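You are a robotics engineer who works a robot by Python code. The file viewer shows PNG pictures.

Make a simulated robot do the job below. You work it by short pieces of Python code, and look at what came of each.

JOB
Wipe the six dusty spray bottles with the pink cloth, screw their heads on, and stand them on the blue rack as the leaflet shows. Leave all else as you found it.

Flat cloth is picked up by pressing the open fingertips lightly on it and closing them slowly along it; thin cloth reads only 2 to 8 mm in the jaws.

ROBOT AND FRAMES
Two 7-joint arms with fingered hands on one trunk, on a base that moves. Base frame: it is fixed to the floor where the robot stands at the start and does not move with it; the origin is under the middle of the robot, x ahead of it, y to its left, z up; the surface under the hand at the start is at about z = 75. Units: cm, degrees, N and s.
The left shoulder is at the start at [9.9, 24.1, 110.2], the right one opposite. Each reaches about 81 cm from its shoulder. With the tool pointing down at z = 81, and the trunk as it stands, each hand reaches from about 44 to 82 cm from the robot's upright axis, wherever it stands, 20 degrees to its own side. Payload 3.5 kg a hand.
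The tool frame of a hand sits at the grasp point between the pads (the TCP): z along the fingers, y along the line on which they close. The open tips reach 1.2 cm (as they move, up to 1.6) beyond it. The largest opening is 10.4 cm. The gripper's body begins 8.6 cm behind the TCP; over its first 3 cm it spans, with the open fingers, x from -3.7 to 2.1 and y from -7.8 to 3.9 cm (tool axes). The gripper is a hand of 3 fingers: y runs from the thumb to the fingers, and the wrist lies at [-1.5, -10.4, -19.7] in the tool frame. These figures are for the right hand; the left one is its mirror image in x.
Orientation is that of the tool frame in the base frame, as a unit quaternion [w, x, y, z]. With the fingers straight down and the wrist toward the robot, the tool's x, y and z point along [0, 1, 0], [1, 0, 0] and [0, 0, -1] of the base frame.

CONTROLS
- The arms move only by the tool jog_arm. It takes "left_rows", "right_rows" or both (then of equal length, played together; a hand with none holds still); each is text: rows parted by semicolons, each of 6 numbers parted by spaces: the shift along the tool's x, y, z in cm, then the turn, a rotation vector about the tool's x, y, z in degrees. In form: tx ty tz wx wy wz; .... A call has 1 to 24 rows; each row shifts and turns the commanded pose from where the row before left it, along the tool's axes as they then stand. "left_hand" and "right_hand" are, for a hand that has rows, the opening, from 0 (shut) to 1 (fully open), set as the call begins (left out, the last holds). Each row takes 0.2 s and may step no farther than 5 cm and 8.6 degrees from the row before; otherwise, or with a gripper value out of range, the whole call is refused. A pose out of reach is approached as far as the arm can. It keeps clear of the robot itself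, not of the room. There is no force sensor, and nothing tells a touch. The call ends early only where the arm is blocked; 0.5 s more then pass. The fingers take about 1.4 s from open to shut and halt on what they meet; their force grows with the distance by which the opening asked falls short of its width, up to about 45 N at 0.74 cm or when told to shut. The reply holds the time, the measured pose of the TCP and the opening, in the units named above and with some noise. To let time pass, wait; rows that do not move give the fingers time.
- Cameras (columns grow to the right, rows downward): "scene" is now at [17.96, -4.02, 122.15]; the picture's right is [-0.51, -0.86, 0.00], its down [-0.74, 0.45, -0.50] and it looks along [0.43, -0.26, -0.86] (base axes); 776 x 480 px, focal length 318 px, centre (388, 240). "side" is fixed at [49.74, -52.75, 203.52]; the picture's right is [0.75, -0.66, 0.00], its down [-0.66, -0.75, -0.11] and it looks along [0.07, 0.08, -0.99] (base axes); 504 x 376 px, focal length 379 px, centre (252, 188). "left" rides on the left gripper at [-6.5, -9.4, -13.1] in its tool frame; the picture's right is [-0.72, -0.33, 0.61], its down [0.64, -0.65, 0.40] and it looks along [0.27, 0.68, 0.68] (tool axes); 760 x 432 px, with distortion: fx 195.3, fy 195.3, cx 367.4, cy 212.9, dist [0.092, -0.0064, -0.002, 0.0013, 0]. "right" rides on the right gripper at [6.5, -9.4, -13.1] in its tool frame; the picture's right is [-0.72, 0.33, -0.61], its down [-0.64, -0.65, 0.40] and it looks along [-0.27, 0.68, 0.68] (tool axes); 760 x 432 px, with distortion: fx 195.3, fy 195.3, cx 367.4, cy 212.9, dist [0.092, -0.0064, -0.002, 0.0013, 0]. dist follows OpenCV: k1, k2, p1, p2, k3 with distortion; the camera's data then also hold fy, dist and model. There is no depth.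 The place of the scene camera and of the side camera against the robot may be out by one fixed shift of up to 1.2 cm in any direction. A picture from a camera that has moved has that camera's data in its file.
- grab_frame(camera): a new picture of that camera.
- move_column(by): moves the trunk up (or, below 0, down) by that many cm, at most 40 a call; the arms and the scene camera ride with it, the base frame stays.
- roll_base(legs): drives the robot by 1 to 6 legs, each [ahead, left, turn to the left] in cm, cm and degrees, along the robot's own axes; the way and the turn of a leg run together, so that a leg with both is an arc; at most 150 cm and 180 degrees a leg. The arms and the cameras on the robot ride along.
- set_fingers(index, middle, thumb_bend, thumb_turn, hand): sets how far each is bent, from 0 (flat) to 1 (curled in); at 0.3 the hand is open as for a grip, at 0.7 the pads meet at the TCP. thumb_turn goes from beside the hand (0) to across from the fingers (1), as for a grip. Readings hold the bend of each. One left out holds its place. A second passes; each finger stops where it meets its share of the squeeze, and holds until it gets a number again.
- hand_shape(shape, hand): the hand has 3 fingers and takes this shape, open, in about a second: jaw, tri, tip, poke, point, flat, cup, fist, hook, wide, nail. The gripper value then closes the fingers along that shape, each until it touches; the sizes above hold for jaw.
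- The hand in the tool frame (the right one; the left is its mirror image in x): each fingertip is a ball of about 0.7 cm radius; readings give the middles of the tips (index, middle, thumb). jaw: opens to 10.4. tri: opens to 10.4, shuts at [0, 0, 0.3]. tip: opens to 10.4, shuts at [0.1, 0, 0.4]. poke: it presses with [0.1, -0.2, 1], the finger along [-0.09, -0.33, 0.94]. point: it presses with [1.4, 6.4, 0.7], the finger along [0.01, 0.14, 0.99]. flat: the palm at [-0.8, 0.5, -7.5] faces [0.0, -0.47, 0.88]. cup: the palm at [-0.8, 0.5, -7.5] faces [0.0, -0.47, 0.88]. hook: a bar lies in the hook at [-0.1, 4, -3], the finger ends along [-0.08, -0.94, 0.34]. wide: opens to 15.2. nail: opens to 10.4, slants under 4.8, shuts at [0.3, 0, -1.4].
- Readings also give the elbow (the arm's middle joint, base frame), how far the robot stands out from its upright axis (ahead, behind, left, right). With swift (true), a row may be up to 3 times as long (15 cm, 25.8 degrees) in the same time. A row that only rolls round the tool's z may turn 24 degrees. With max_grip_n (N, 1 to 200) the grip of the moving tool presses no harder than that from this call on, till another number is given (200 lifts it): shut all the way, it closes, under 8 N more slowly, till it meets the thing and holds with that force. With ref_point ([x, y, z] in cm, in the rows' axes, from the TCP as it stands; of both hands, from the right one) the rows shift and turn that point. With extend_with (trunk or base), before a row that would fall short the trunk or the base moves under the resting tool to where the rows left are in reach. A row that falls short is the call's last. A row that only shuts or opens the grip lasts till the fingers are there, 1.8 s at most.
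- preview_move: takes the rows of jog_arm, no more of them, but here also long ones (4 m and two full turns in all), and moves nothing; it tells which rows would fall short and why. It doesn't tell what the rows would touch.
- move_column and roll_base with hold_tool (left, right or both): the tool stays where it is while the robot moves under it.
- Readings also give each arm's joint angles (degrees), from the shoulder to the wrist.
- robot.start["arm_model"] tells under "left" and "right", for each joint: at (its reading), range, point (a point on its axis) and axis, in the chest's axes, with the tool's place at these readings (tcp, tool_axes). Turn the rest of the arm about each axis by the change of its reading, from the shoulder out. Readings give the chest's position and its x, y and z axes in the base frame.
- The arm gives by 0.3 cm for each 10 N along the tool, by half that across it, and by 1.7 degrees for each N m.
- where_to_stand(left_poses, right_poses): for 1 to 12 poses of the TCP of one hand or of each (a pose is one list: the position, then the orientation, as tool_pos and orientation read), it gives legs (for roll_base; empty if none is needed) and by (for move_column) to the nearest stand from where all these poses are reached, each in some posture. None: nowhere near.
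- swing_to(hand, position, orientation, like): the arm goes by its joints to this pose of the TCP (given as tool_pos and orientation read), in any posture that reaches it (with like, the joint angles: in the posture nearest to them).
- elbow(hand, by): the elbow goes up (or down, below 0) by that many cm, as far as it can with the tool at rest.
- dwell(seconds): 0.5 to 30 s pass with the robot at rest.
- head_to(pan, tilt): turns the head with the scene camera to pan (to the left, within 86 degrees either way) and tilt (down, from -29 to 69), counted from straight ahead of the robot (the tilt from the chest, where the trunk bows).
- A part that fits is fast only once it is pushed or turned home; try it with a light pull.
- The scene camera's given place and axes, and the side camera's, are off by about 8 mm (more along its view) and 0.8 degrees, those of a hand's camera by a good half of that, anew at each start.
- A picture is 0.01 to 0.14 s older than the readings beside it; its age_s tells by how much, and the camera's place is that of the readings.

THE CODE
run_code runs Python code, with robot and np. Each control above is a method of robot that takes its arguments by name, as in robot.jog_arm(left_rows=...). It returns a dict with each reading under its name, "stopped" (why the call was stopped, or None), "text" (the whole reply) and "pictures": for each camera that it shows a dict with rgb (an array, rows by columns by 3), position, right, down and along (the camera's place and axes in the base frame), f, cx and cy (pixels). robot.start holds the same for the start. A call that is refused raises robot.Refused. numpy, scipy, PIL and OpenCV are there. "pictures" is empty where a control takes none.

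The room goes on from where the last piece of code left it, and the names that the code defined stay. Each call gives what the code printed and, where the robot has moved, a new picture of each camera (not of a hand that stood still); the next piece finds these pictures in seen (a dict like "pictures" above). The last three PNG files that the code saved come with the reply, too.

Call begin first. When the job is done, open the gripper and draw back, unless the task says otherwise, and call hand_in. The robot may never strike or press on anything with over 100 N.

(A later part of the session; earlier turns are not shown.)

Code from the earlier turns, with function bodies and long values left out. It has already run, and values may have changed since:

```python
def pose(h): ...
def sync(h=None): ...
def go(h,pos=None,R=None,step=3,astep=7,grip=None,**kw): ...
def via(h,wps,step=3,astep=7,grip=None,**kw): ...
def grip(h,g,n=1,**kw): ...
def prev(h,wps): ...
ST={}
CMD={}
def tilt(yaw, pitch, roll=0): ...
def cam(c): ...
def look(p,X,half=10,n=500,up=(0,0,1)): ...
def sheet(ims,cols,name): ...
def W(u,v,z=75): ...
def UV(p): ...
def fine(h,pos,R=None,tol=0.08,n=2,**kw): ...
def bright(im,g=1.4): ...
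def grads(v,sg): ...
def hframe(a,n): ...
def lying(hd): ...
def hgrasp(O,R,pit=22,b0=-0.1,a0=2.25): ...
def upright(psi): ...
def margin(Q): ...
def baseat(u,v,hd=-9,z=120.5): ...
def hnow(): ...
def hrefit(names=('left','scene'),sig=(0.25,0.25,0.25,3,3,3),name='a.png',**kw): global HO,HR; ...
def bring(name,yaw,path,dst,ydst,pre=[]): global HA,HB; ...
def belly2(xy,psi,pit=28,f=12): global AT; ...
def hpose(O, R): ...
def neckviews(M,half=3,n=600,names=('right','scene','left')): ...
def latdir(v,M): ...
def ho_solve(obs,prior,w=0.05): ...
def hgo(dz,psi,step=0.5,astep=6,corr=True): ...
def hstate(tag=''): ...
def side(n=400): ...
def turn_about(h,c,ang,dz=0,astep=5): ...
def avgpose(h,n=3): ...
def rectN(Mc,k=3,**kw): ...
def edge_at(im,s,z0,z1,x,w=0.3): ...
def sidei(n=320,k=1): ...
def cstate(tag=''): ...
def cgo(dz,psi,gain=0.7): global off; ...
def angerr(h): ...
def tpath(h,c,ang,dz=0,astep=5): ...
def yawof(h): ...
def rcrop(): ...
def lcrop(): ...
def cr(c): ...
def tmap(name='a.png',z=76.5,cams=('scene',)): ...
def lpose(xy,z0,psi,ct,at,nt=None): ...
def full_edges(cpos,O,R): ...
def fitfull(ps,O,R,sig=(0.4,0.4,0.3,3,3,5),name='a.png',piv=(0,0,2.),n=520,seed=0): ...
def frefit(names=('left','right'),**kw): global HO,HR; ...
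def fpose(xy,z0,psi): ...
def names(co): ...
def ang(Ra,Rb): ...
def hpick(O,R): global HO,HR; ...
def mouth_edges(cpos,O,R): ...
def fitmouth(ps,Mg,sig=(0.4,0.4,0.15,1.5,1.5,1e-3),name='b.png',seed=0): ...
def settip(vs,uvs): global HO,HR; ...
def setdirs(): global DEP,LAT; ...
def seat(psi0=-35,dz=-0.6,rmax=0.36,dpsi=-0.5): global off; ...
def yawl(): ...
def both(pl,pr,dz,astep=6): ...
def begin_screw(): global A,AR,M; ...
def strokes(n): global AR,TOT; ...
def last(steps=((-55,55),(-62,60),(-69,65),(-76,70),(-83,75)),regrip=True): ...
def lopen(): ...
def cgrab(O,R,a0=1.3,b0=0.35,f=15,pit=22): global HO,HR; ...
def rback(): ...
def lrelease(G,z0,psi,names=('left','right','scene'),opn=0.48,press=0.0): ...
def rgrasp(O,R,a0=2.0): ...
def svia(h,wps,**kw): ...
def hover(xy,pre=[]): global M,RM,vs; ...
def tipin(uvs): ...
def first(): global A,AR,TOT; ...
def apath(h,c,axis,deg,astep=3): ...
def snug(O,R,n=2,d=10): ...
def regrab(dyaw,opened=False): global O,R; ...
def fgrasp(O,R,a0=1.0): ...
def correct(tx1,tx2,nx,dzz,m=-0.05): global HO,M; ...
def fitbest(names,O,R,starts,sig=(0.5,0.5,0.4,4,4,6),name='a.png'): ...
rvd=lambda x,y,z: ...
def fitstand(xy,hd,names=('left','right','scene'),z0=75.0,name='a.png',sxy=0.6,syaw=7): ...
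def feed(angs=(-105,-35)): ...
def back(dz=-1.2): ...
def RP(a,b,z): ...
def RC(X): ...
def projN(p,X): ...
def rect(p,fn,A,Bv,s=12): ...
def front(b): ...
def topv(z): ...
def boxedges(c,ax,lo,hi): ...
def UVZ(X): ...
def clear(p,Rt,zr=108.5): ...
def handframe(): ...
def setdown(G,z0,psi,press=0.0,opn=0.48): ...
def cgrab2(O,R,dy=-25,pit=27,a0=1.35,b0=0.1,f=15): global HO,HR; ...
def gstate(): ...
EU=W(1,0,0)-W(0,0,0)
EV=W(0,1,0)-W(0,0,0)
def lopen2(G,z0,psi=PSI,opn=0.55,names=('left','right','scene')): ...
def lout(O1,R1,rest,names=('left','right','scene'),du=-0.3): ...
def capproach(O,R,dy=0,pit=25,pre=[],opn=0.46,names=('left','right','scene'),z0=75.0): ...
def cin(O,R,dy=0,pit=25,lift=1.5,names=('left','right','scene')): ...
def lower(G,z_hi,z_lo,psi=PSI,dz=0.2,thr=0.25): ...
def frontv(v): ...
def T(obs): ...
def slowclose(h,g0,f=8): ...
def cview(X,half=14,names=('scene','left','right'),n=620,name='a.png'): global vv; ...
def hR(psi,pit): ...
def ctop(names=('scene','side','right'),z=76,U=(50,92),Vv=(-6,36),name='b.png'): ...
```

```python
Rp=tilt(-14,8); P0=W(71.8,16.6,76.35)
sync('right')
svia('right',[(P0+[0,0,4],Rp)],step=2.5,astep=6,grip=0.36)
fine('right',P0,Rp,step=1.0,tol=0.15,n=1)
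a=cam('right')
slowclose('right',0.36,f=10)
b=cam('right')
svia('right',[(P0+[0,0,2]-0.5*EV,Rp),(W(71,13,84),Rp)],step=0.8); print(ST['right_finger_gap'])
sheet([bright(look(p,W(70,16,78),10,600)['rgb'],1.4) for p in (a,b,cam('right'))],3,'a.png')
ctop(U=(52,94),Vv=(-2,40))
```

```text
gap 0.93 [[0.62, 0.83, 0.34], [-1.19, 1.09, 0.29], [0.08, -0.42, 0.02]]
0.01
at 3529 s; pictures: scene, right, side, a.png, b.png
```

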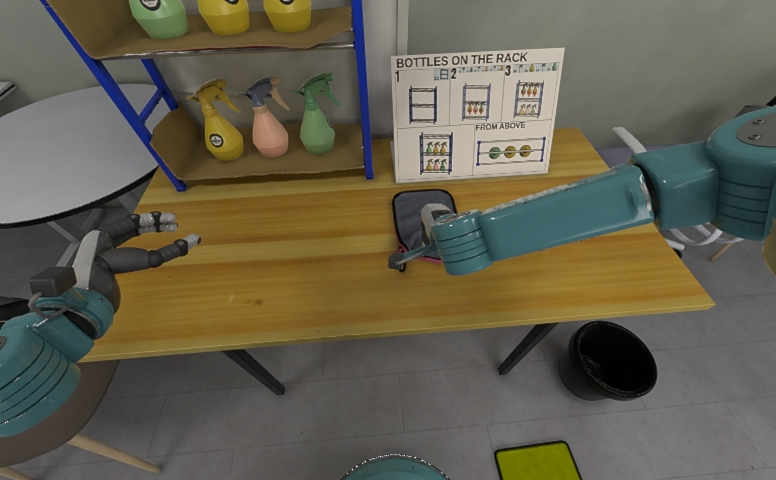

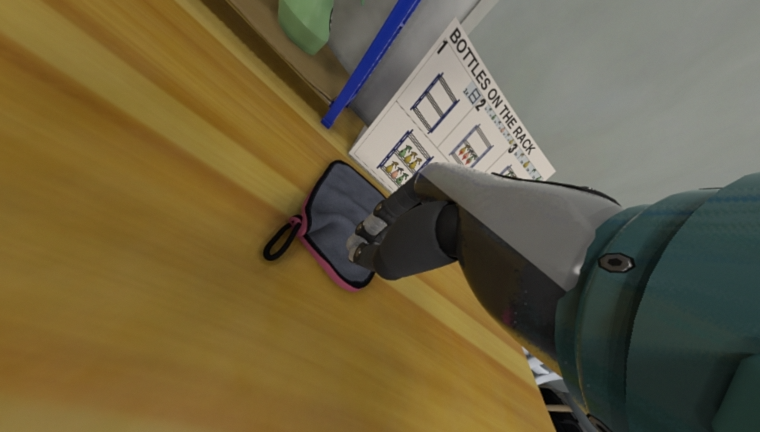

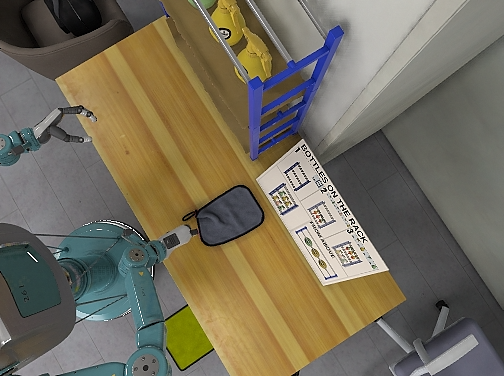

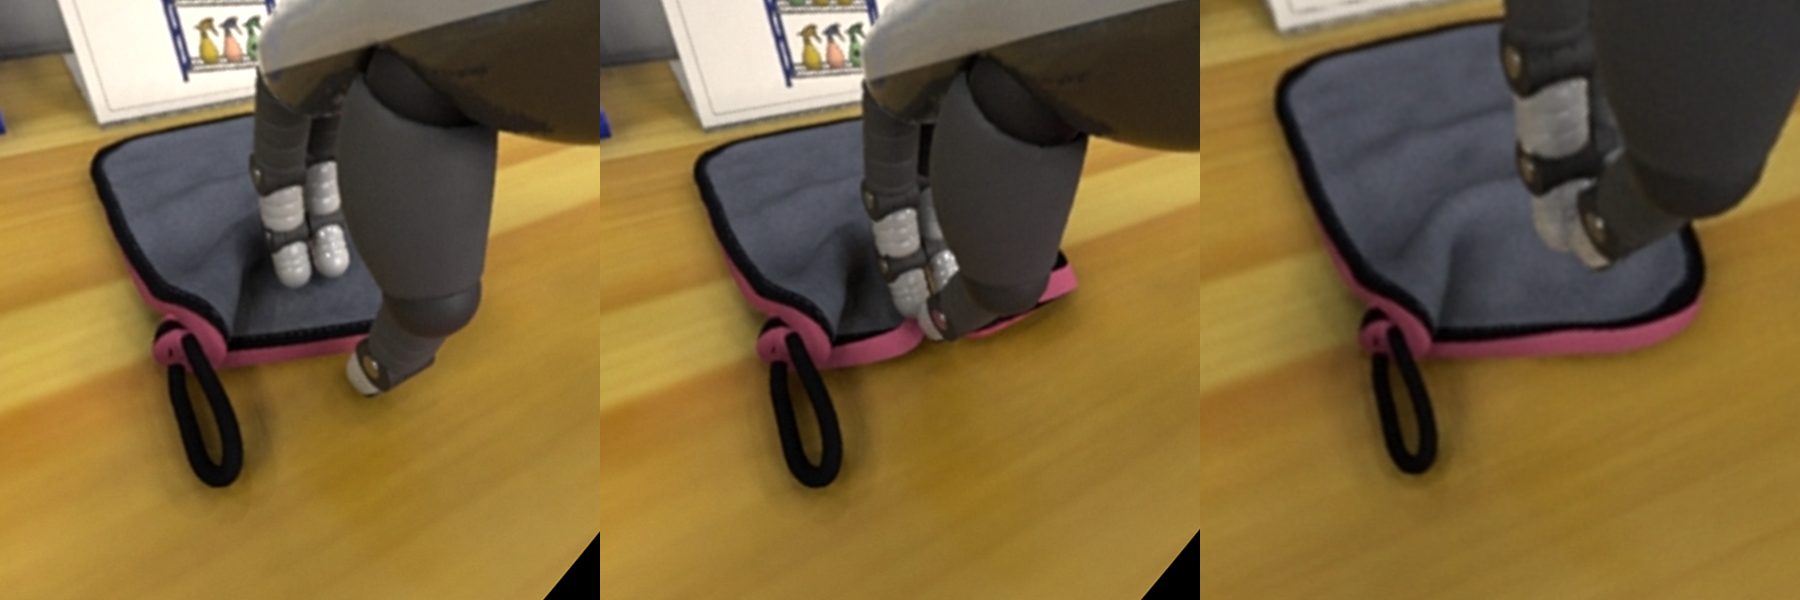

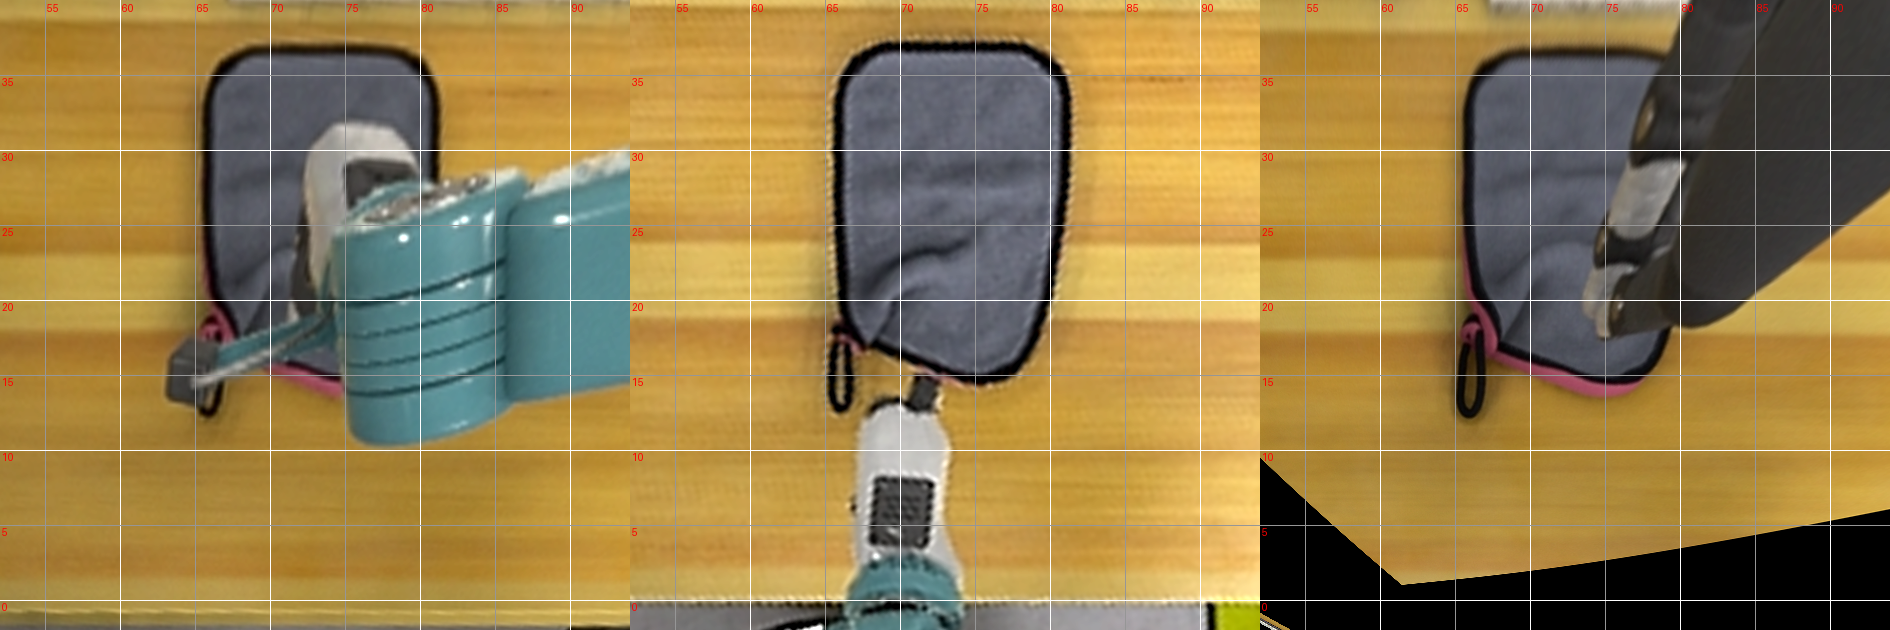

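```python
Rp=tilt(70,0); P0=W(73.3,20,76.3)
sync('right')
svia('right',[(W(73,17,84),tilt(20,5)),(P0+[0,0,4],Rp)],step=2.5,astep=6,grip=0.6)
fine('right',P0+[0,0,1],Rp,step=1.0,tol=0.1,n=1)
go('right',CMD['right'][0]-[0,0,1.0],step=0.4); print(pose('right')[0]-CMD['right'][0],ST['right_fingertips'],ST['right_joint angles'])
go('right',CMD['right'][0]-5*EV-0.8*EU,step=0.6); print(pose('right')[0]-CMD['right'][0])
ctop(U=(52,94),Vv=(-2,40)); cview(W(72,16,76),half=10,names=('scene','right'))
```

```text
[0.09 0.11 0.57] [[0.55, 3.62, 0.41], [-1.14, 3.75, 0.27], [-0.01, -3.92, 0.31]] [64.3, 10.1, -49.3, 27.5, 85.1, -64.6, -81.5]
[0.26 0.07 0.68]
at 3543 s; pictures: scene, right, side, b.png, a.png
```

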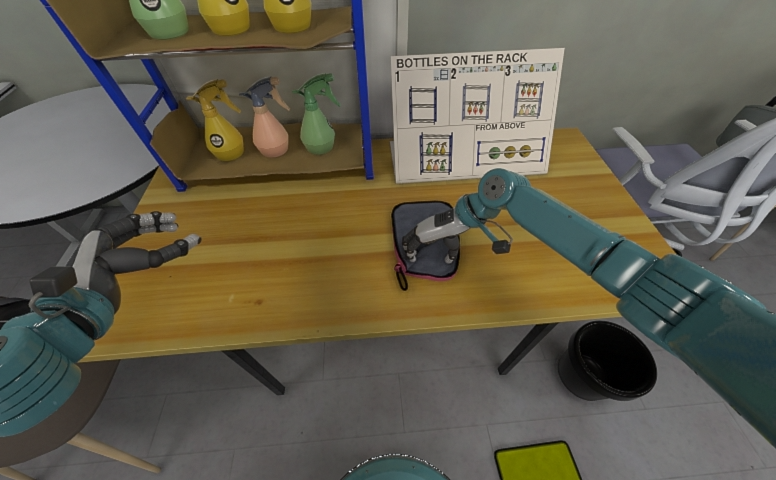

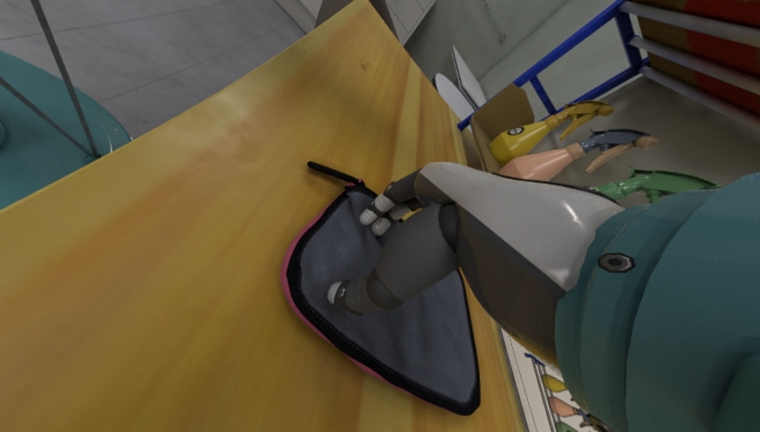

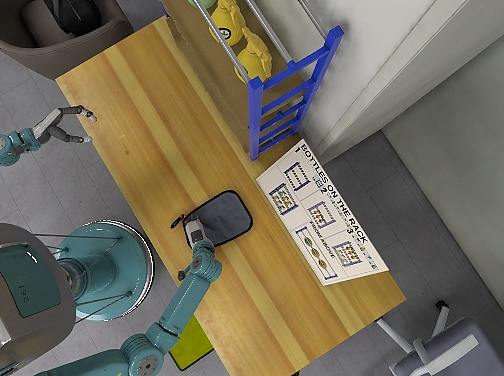

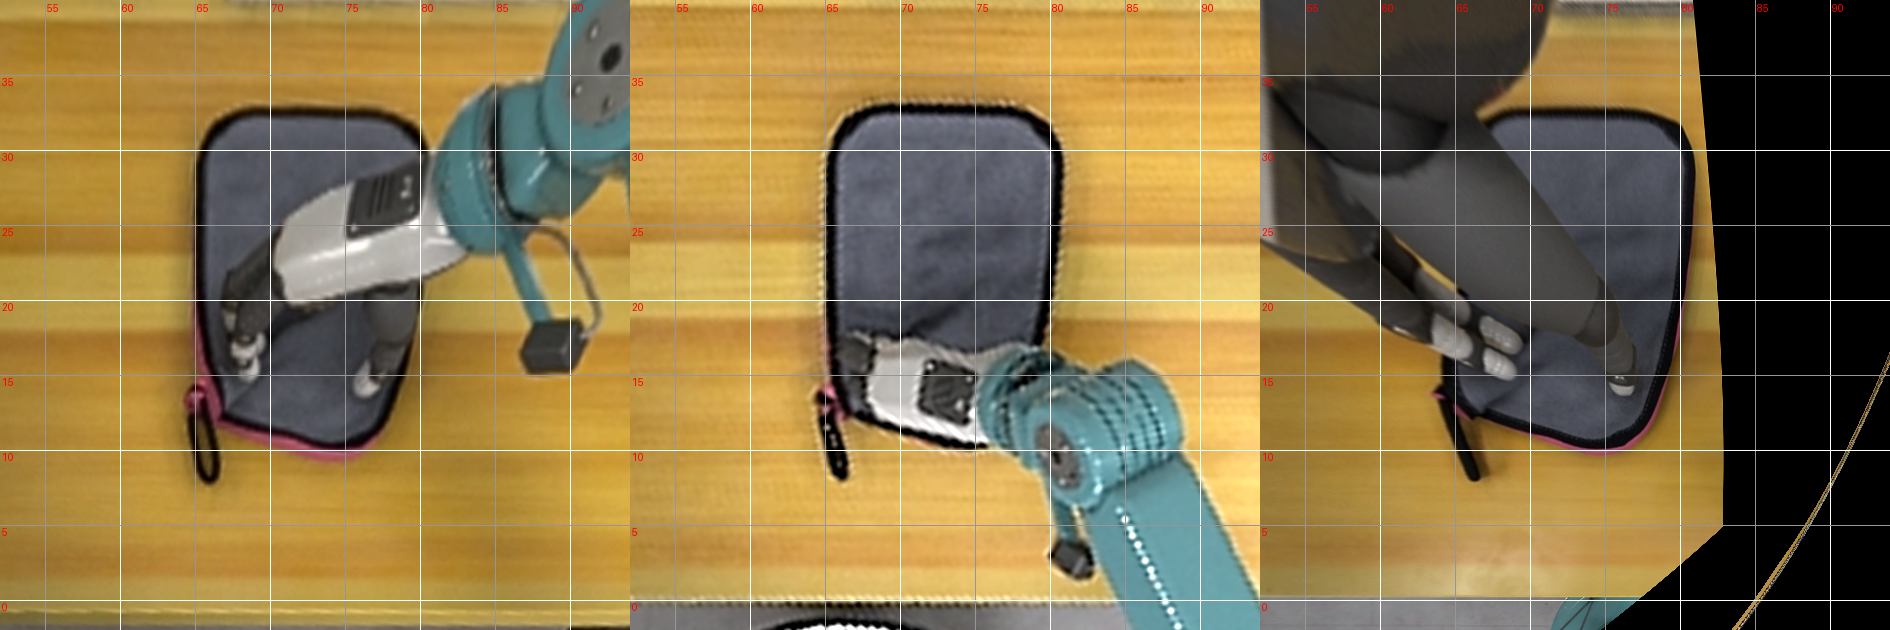

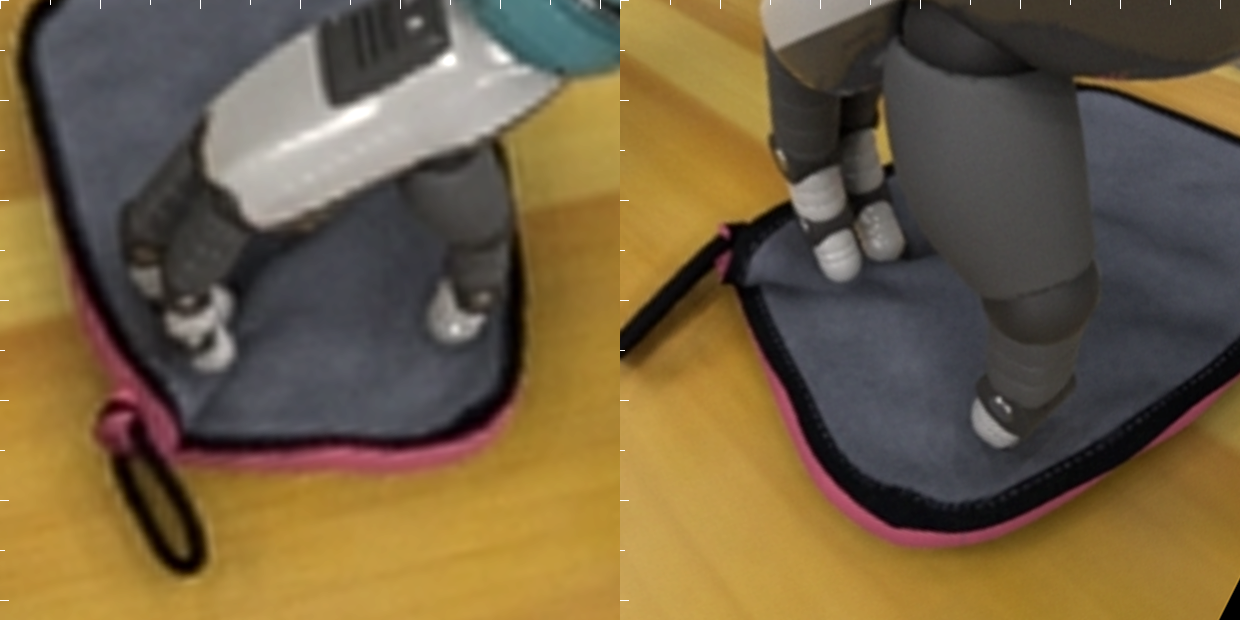

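```python
go('right',CMD['right'][0]+[0,0,0.3],step=0.3)
go('right',CMD['right'][0]-9.3*EV-1.7*EU,step=0.7); print(pose('right')[0]-CMD['right'][0])
go('right',CMD['right'][0]+[0,0,6],step=1.5)
svia('right',[(W(80,12,88),tilt(45,10))],step=2.5,astep=6)
ctop(U=(52,94),Vv=(-6,36))
```

```text
[0.15 0.02 0.19]
at 3553 s; pictures: scene, right, side, b.png
```

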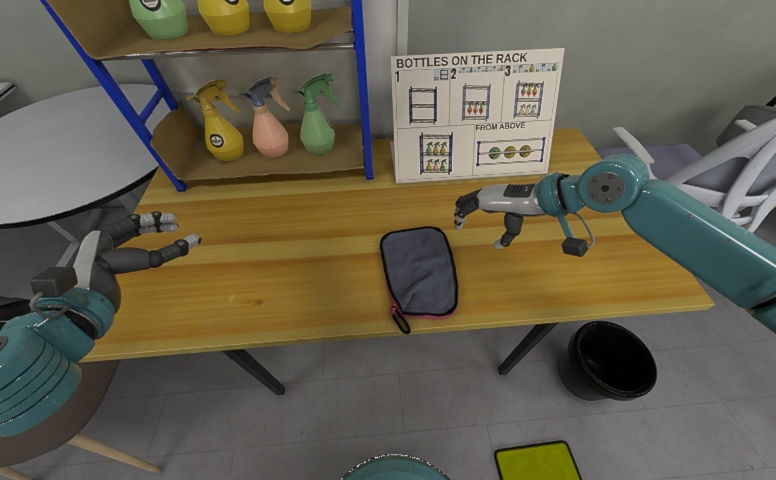

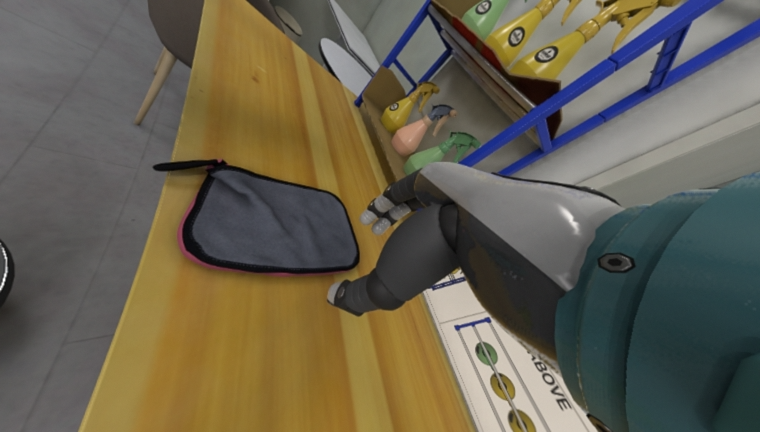

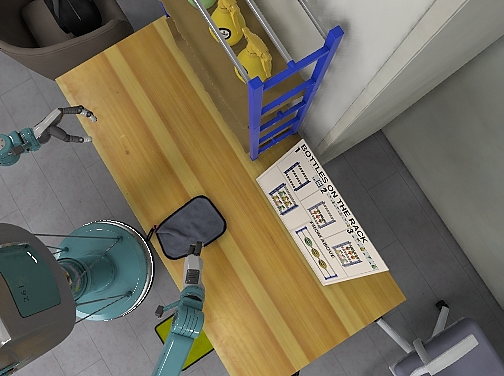

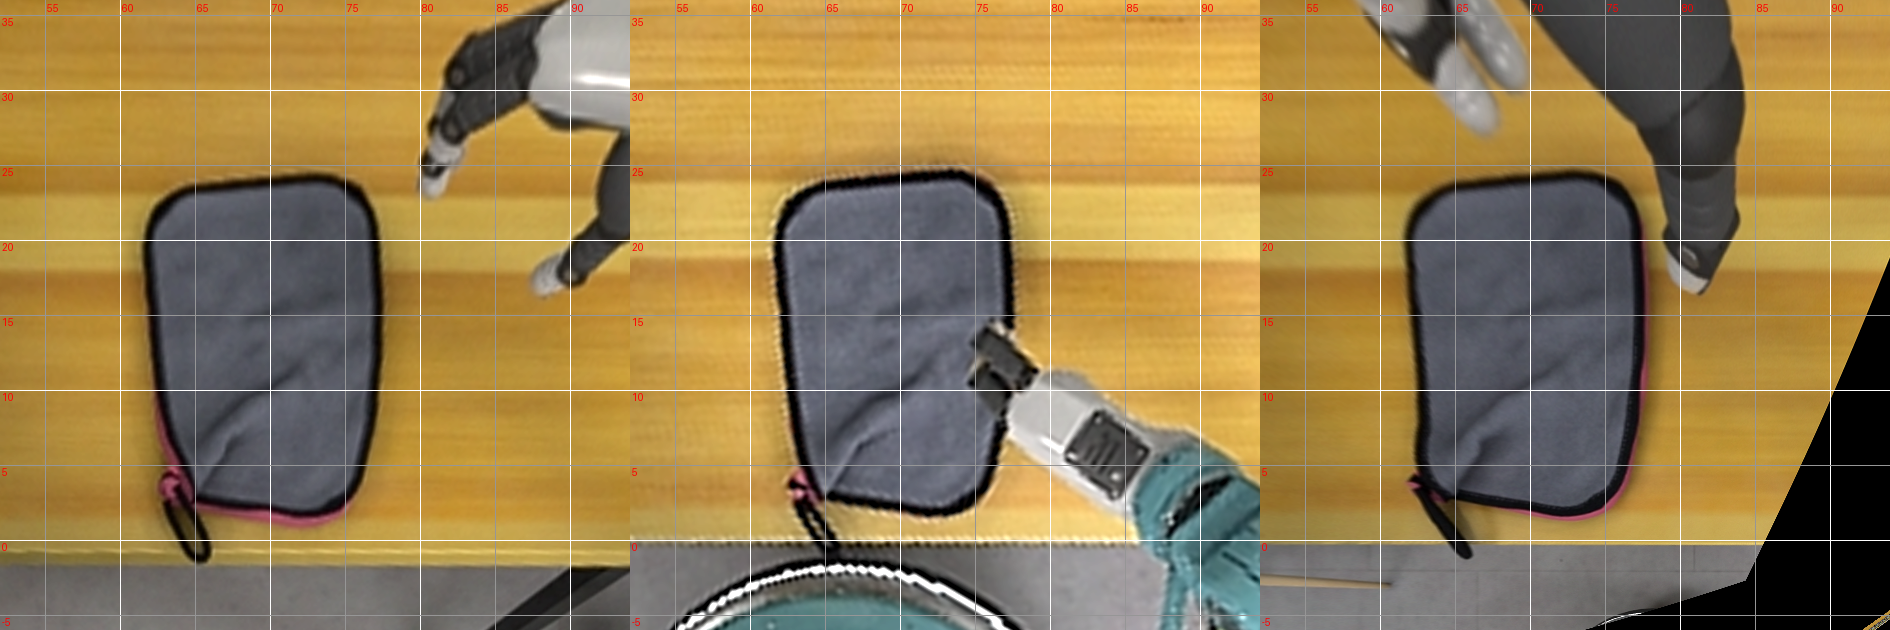

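```python
Rp=tilt(-4,0); P0=W(69.5,21.2,76.55)
sync('right')
svia('right',[(P0+[0,0,5],Rp)],step=2.5,astep=6,grip=0.38)
fine('right',P0+[0,0,1],Rp,step=1.0,tol=0.1,n=1)
go('right',CMD['right'][0]-[0,0,1.0],step=0.4); print(pose('right')[0]-CMD['right'][0],ST['right_joint angles'])
a=cam('right')
slowclose('right',0.38,f=14)
b=cam('right')
go('right',CMD['right'][0]+[0,0,3.5]-1.2*EV,step=0.6); print(ST['right_finger_gap'])
sheet([bright(look(p,W(69.5,20,77),10,600)['rgb'],1.4) for p in (a,b,cam('right'))],3,'a.png')
ctop(U=(52,94),Vv=(-6,36))
```

```text
[ 0.11 -0.02 -0.14] [47.7, 10.9, -48.5, 67.4, 13.5, -60.0, 38.0]
gap 0.0 [[0.71, 0.36, 0.54], [-1.06, 0.26, 0.4], [0.04, -0.42, 0.42]]
0.0
at 3569 s; pictures: scene, right, side, a.png, b.png
```

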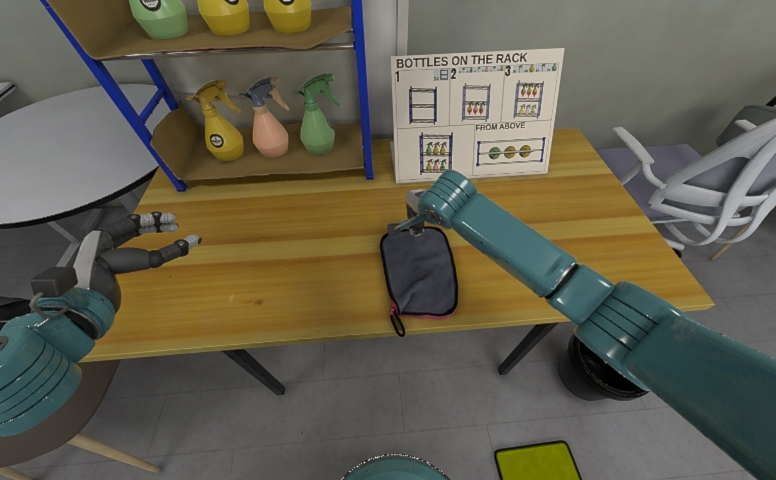

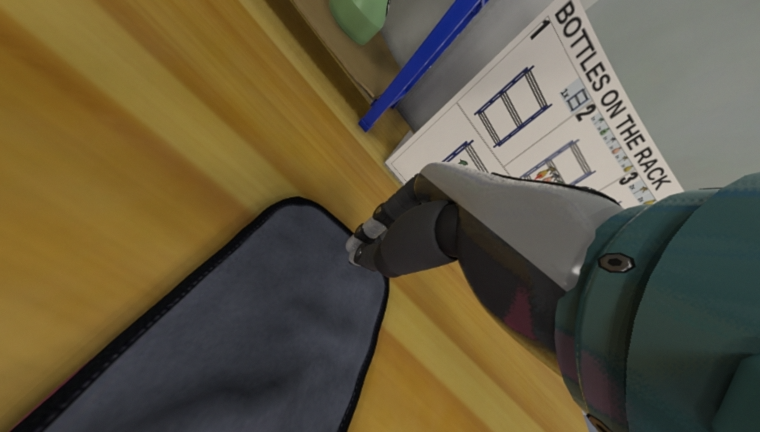

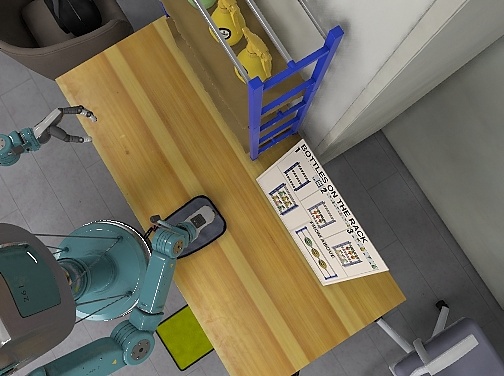

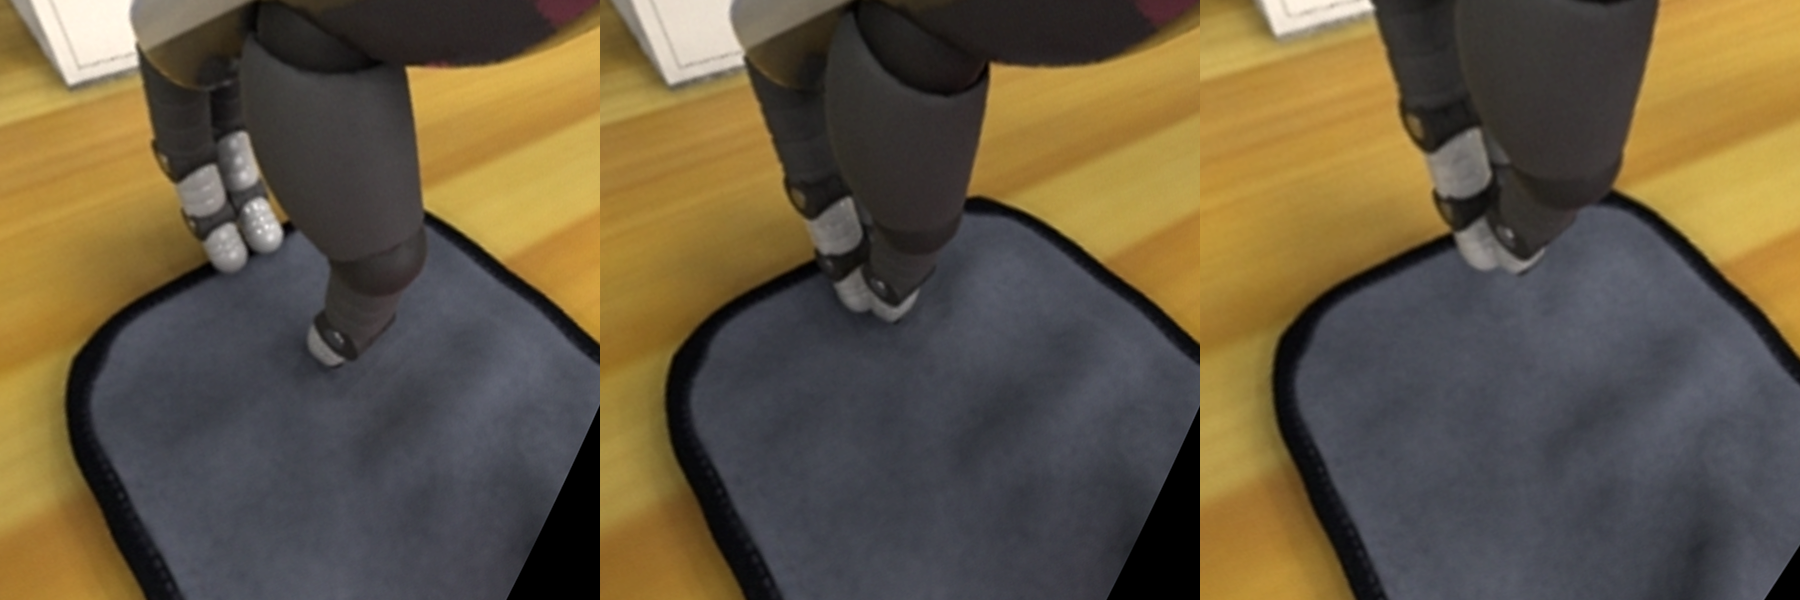

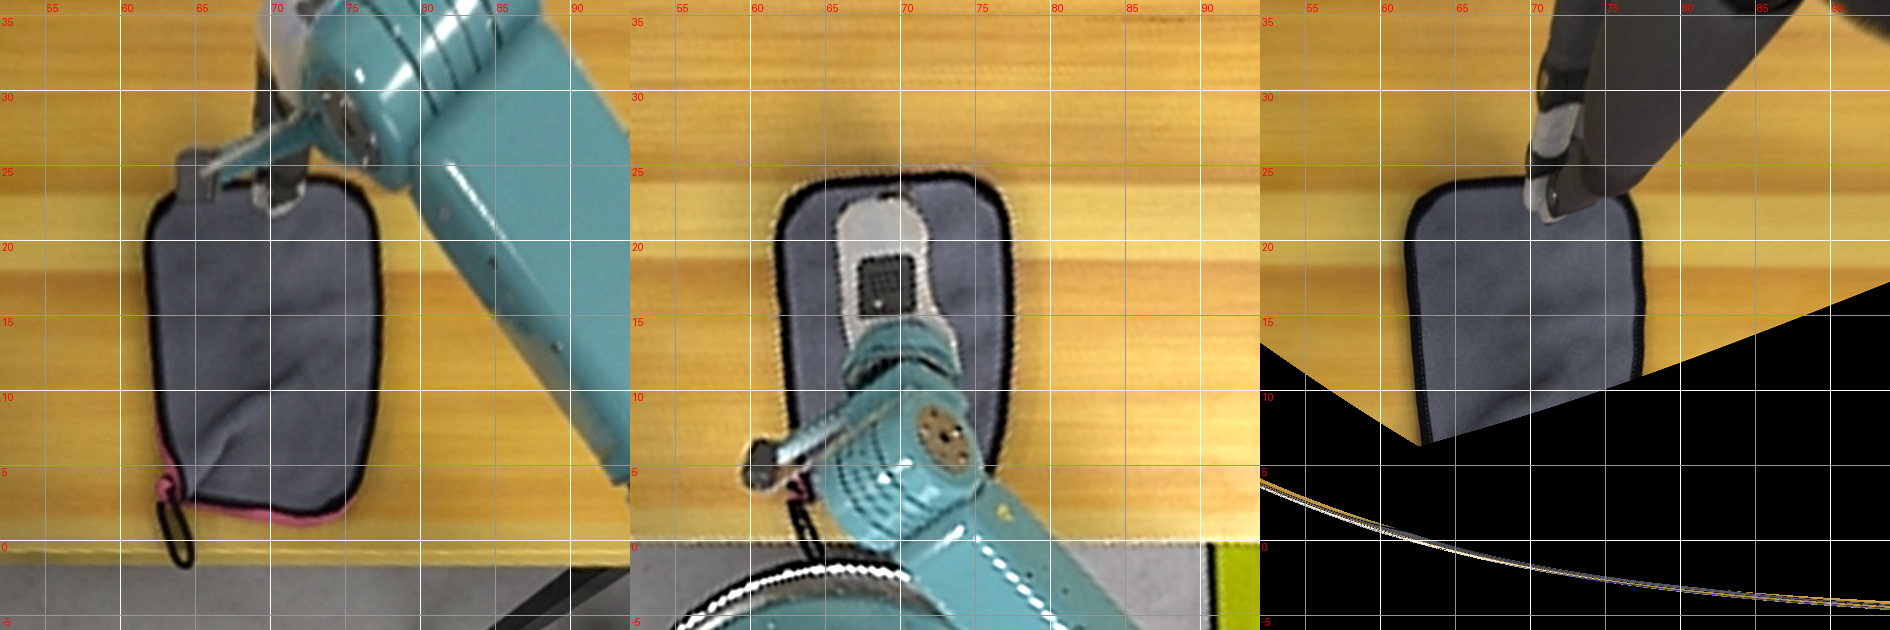

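```python
sync('right')
go('right',P0+[0,0,1.5],Rp,step=1.0,grip=0.38); grip('right',0.38)
fine('right',P0+[0,0,0.3],Rp,step=0.6,tol=0.1,n=1)
c0=CMD['right'][0].copy(); z0=pose('right')[0][2]; print(z0)
for d in (0.4,0.6,0.8,1.0,1.2):
    go('right',c0-[0,0,d],step=0.3); z=pose('right')[0][2]; print(d,z,z-(z0-d))
    if z-(z0-d)>0.2: break
a=cam('right')
slowclose('right',0.38,f=14)
b=cam('right')
go('right',CMD['right'][0]+[0,0,3.5]-1.2*EV,step=0.6); print(ST['right_finger_gap'])
sheet([bright(look(p,W(69.5,20,77),10,600)['rgb'],1.4) for p in (a,b,cam('right'))],3,'a.png')
```

```text
76.77
0.4 76.47 0.10000000000000853
0.6 76.42 0.25
gap 0.64 [[0.61, 0.7, 0.21], [-1.12, 0.75, 0.28], [0.09, -0.88, 0.23]]
0.6
at 3580 s; pictures: scene, right, side, a.png
```

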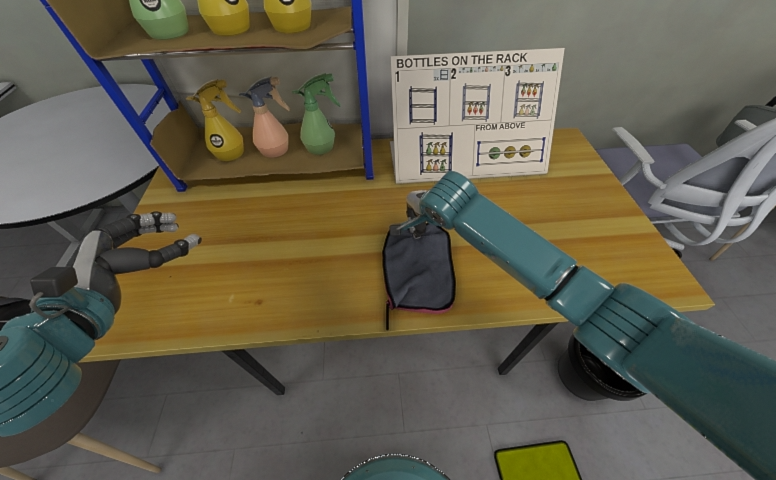

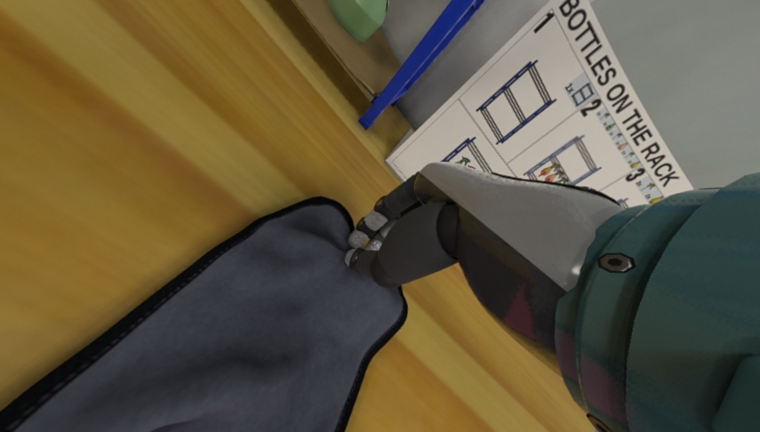

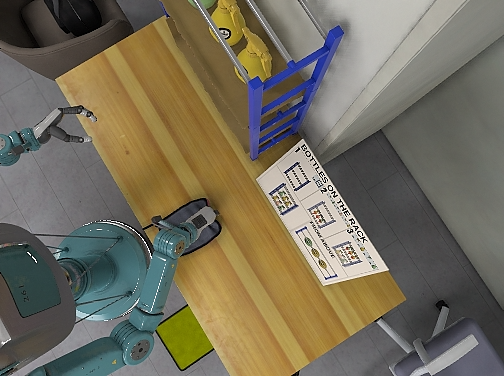

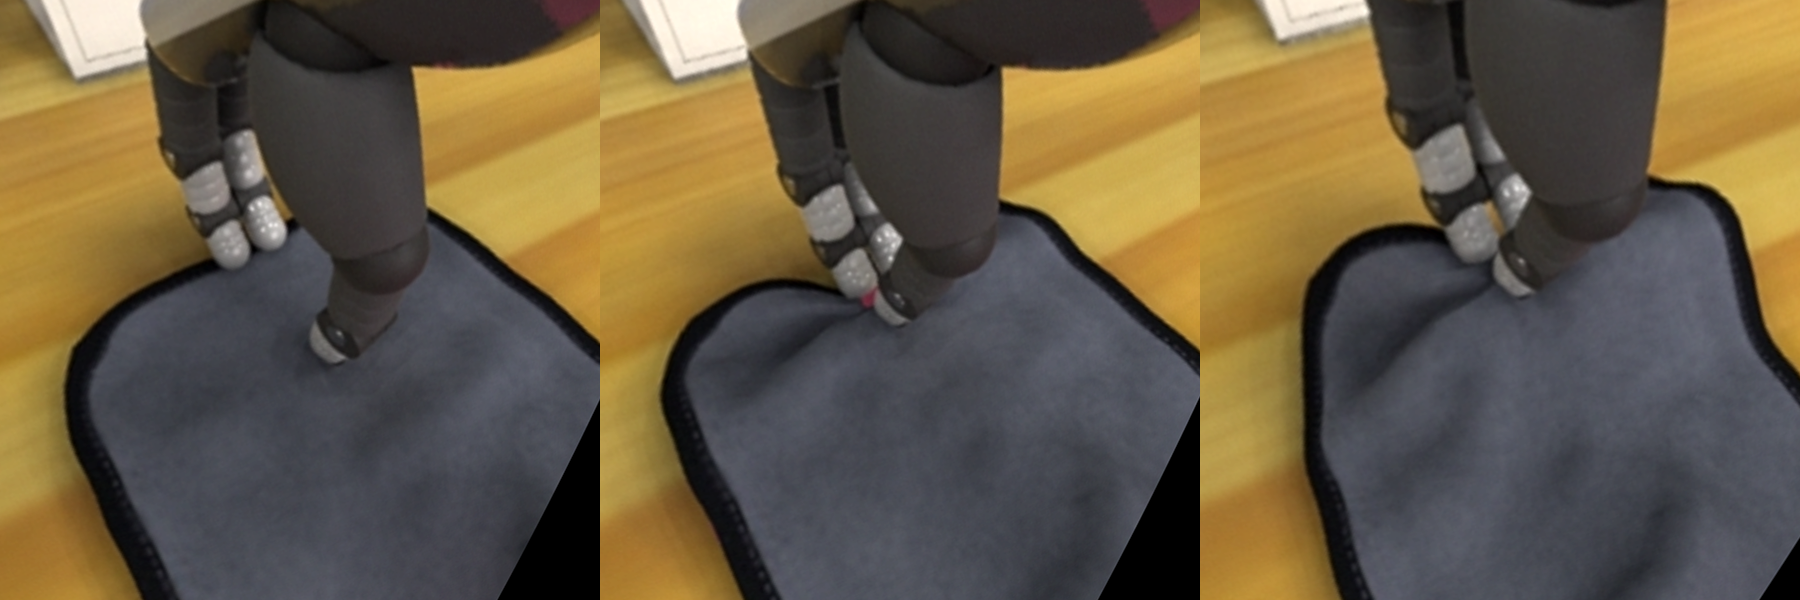

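```python
import inspect
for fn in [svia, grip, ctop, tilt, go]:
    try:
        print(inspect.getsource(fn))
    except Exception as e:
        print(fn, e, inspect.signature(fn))
print({k:(v if not hasattr(v,'shape') else v.tolist()) for k,v in ST.items() if k not in ('pictures','text')} if isinstance(ST,dict) else ST)
ctop(U=(52,94),Vv=(-6,36))
```

```text
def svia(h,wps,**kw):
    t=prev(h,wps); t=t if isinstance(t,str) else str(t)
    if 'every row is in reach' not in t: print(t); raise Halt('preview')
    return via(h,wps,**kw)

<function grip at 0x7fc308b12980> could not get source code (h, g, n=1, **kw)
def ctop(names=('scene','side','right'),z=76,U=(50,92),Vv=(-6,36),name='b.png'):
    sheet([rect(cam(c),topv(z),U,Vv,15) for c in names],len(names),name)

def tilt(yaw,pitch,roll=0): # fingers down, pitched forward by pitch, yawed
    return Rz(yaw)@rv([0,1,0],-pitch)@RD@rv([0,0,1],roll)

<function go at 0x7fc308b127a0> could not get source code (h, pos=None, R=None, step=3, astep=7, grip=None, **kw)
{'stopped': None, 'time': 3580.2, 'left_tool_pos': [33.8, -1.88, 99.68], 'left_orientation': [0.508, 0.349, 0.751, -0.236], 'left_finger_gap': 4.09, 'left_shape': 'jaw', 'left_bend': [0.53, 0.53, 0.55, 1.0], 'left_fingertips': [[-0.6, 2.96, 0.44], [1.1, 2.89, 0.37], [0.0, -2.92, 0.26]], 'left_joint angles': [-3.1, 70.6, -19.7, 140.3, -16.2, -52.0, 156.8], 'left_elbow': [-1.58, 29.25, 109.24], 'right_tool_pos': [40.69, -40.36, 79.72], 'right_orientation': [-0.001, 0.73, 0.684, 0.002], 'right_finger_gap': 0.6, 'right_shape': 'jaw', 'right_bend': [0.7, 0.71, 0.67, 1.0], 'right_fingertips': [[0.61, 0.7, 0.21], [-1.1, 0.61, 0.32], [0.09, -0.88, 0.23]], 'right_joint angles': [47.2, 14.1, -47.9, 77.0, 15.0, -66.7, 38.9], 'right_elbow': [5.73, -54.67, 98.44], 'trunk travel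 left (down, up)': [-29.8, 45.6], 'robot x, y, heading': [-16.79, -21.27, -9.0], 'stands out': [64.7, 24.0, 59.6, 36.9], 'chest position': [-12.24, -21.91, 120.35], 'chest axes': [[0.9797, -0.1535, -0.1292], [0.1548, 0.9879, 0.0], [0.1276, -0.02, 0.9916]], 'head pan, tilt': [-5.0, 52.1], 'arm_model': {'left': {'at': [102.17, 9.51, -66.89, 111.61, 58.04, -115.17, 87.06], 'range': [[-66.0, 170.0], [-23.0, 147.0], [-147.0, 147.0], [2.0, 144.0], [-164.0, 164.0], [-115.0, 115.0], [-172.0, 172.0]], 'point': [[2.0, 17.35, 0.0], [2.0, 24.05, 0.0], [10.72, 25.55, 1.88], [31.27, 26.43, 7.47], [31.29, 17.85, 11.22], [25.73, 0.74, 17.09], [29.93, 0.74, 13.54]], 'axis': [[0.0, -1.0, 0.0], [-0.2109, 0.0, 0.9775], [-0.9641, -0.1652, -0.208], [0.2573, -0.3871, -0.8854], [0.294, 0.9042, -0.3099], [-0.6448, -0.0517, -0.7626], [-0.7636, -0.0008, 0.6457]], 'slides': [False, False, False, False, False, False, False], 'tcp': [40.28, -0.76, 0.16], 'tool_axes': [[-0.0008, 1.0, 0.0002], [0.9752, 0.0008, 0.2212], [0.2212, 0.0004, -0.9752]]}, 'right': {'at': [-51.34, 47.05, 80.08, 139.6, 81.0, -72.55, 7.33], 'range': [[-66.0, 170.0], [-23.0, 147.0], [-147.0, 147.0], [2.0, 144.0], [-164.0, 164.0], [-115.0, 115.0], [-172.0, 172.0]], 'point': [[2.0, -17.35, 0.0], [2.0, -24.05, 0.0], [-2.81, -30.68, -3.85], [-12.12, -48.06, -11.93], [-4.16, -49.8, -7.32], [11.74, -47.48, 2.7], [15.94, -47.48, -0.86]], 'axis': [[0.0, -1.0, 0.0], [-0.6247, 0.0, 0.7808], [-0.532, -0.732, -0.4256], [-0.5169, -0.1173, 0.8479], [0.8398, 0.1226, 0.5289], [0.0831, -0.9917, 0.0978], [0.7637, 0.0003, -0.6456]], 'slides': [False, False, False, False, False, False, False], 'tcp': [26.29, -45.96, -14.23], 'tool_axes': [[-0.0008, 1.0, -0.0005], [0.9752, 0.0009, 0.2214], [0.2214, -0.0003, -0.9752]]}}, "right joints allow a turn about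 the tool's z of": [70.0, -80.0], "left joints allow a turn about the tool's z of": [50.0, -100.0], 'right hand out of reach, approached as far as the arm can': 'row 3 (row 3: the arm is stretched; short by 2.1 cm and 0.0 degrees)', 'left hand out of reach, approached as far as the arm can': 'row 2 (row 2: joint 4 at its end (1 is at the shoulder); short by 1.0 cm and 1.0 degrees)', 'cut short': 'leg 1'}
at 3583 s; pictures: b.png
```

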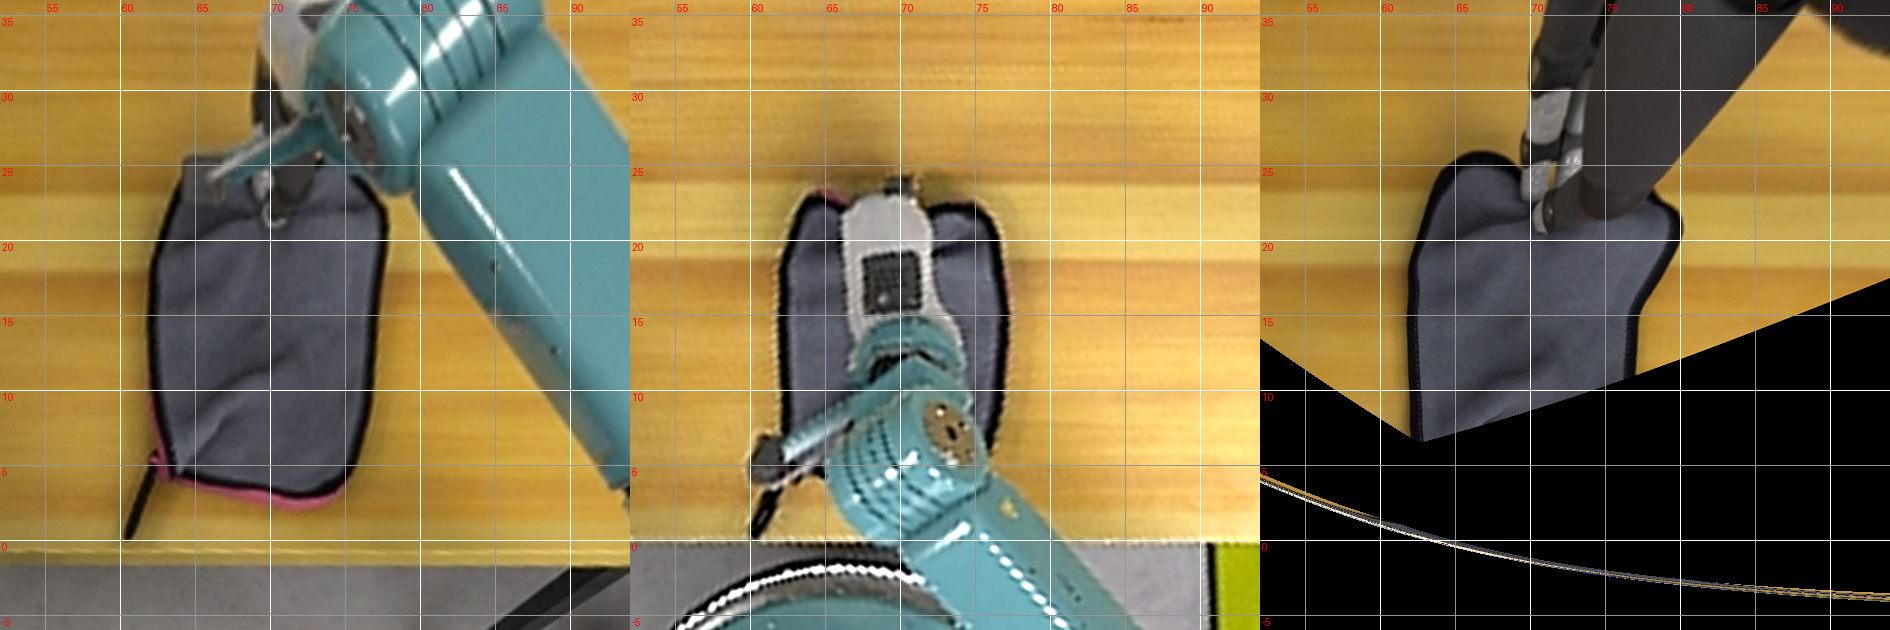

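```python
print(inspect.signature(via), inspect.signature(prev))
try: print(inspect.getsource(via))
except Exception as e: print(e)
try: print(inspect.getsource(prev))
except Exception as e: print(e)
print(UV(ST['right_tool_pos']))
wps=[(W(69.7,17.5,82.5),tilt(-4,0)),(W(70,13,84.5),tilt(-4,5))]
print(prev('right',wps+[(W(70,8,82.5),tilt(-4,12)),(W(70,4,78.5),tilt(-4,20))]))
```

```text
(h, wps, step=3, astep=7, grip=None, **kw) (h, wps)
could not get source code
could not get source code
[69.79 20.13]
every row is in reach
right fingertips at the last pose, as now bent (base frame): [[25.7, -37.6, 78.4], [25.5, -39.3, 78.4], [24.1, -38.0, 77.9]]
at 3586 s; pictures: scene, side
```

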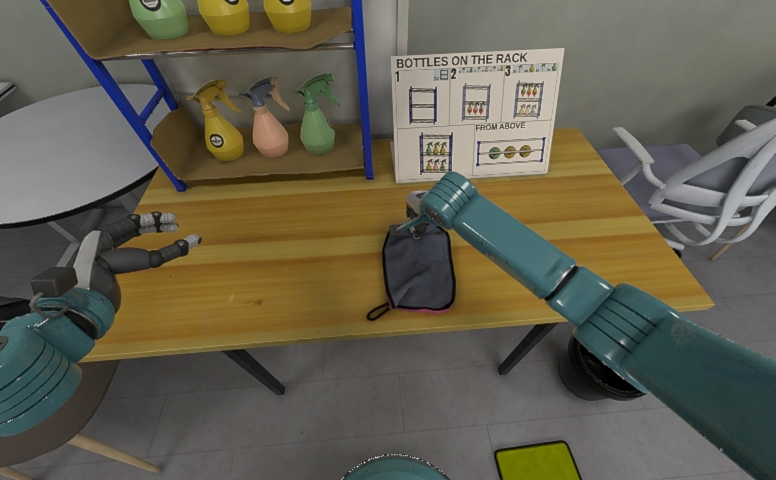

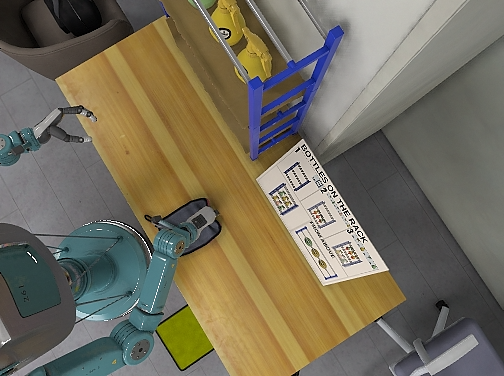

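```python
svia('right',wps,step=0.8,astep=3)
print(UV(ST['right_tool_pos']),ST['right_tool_pos'],ST['right_finger_gap'])
ctop(U=(52,94),Vv=(-6,36))
```

```text
[70.02 13.22] [33.83, -39.52, 84.41] 0.18
at 3591 s; pictures: scene, right, side, b.png
```

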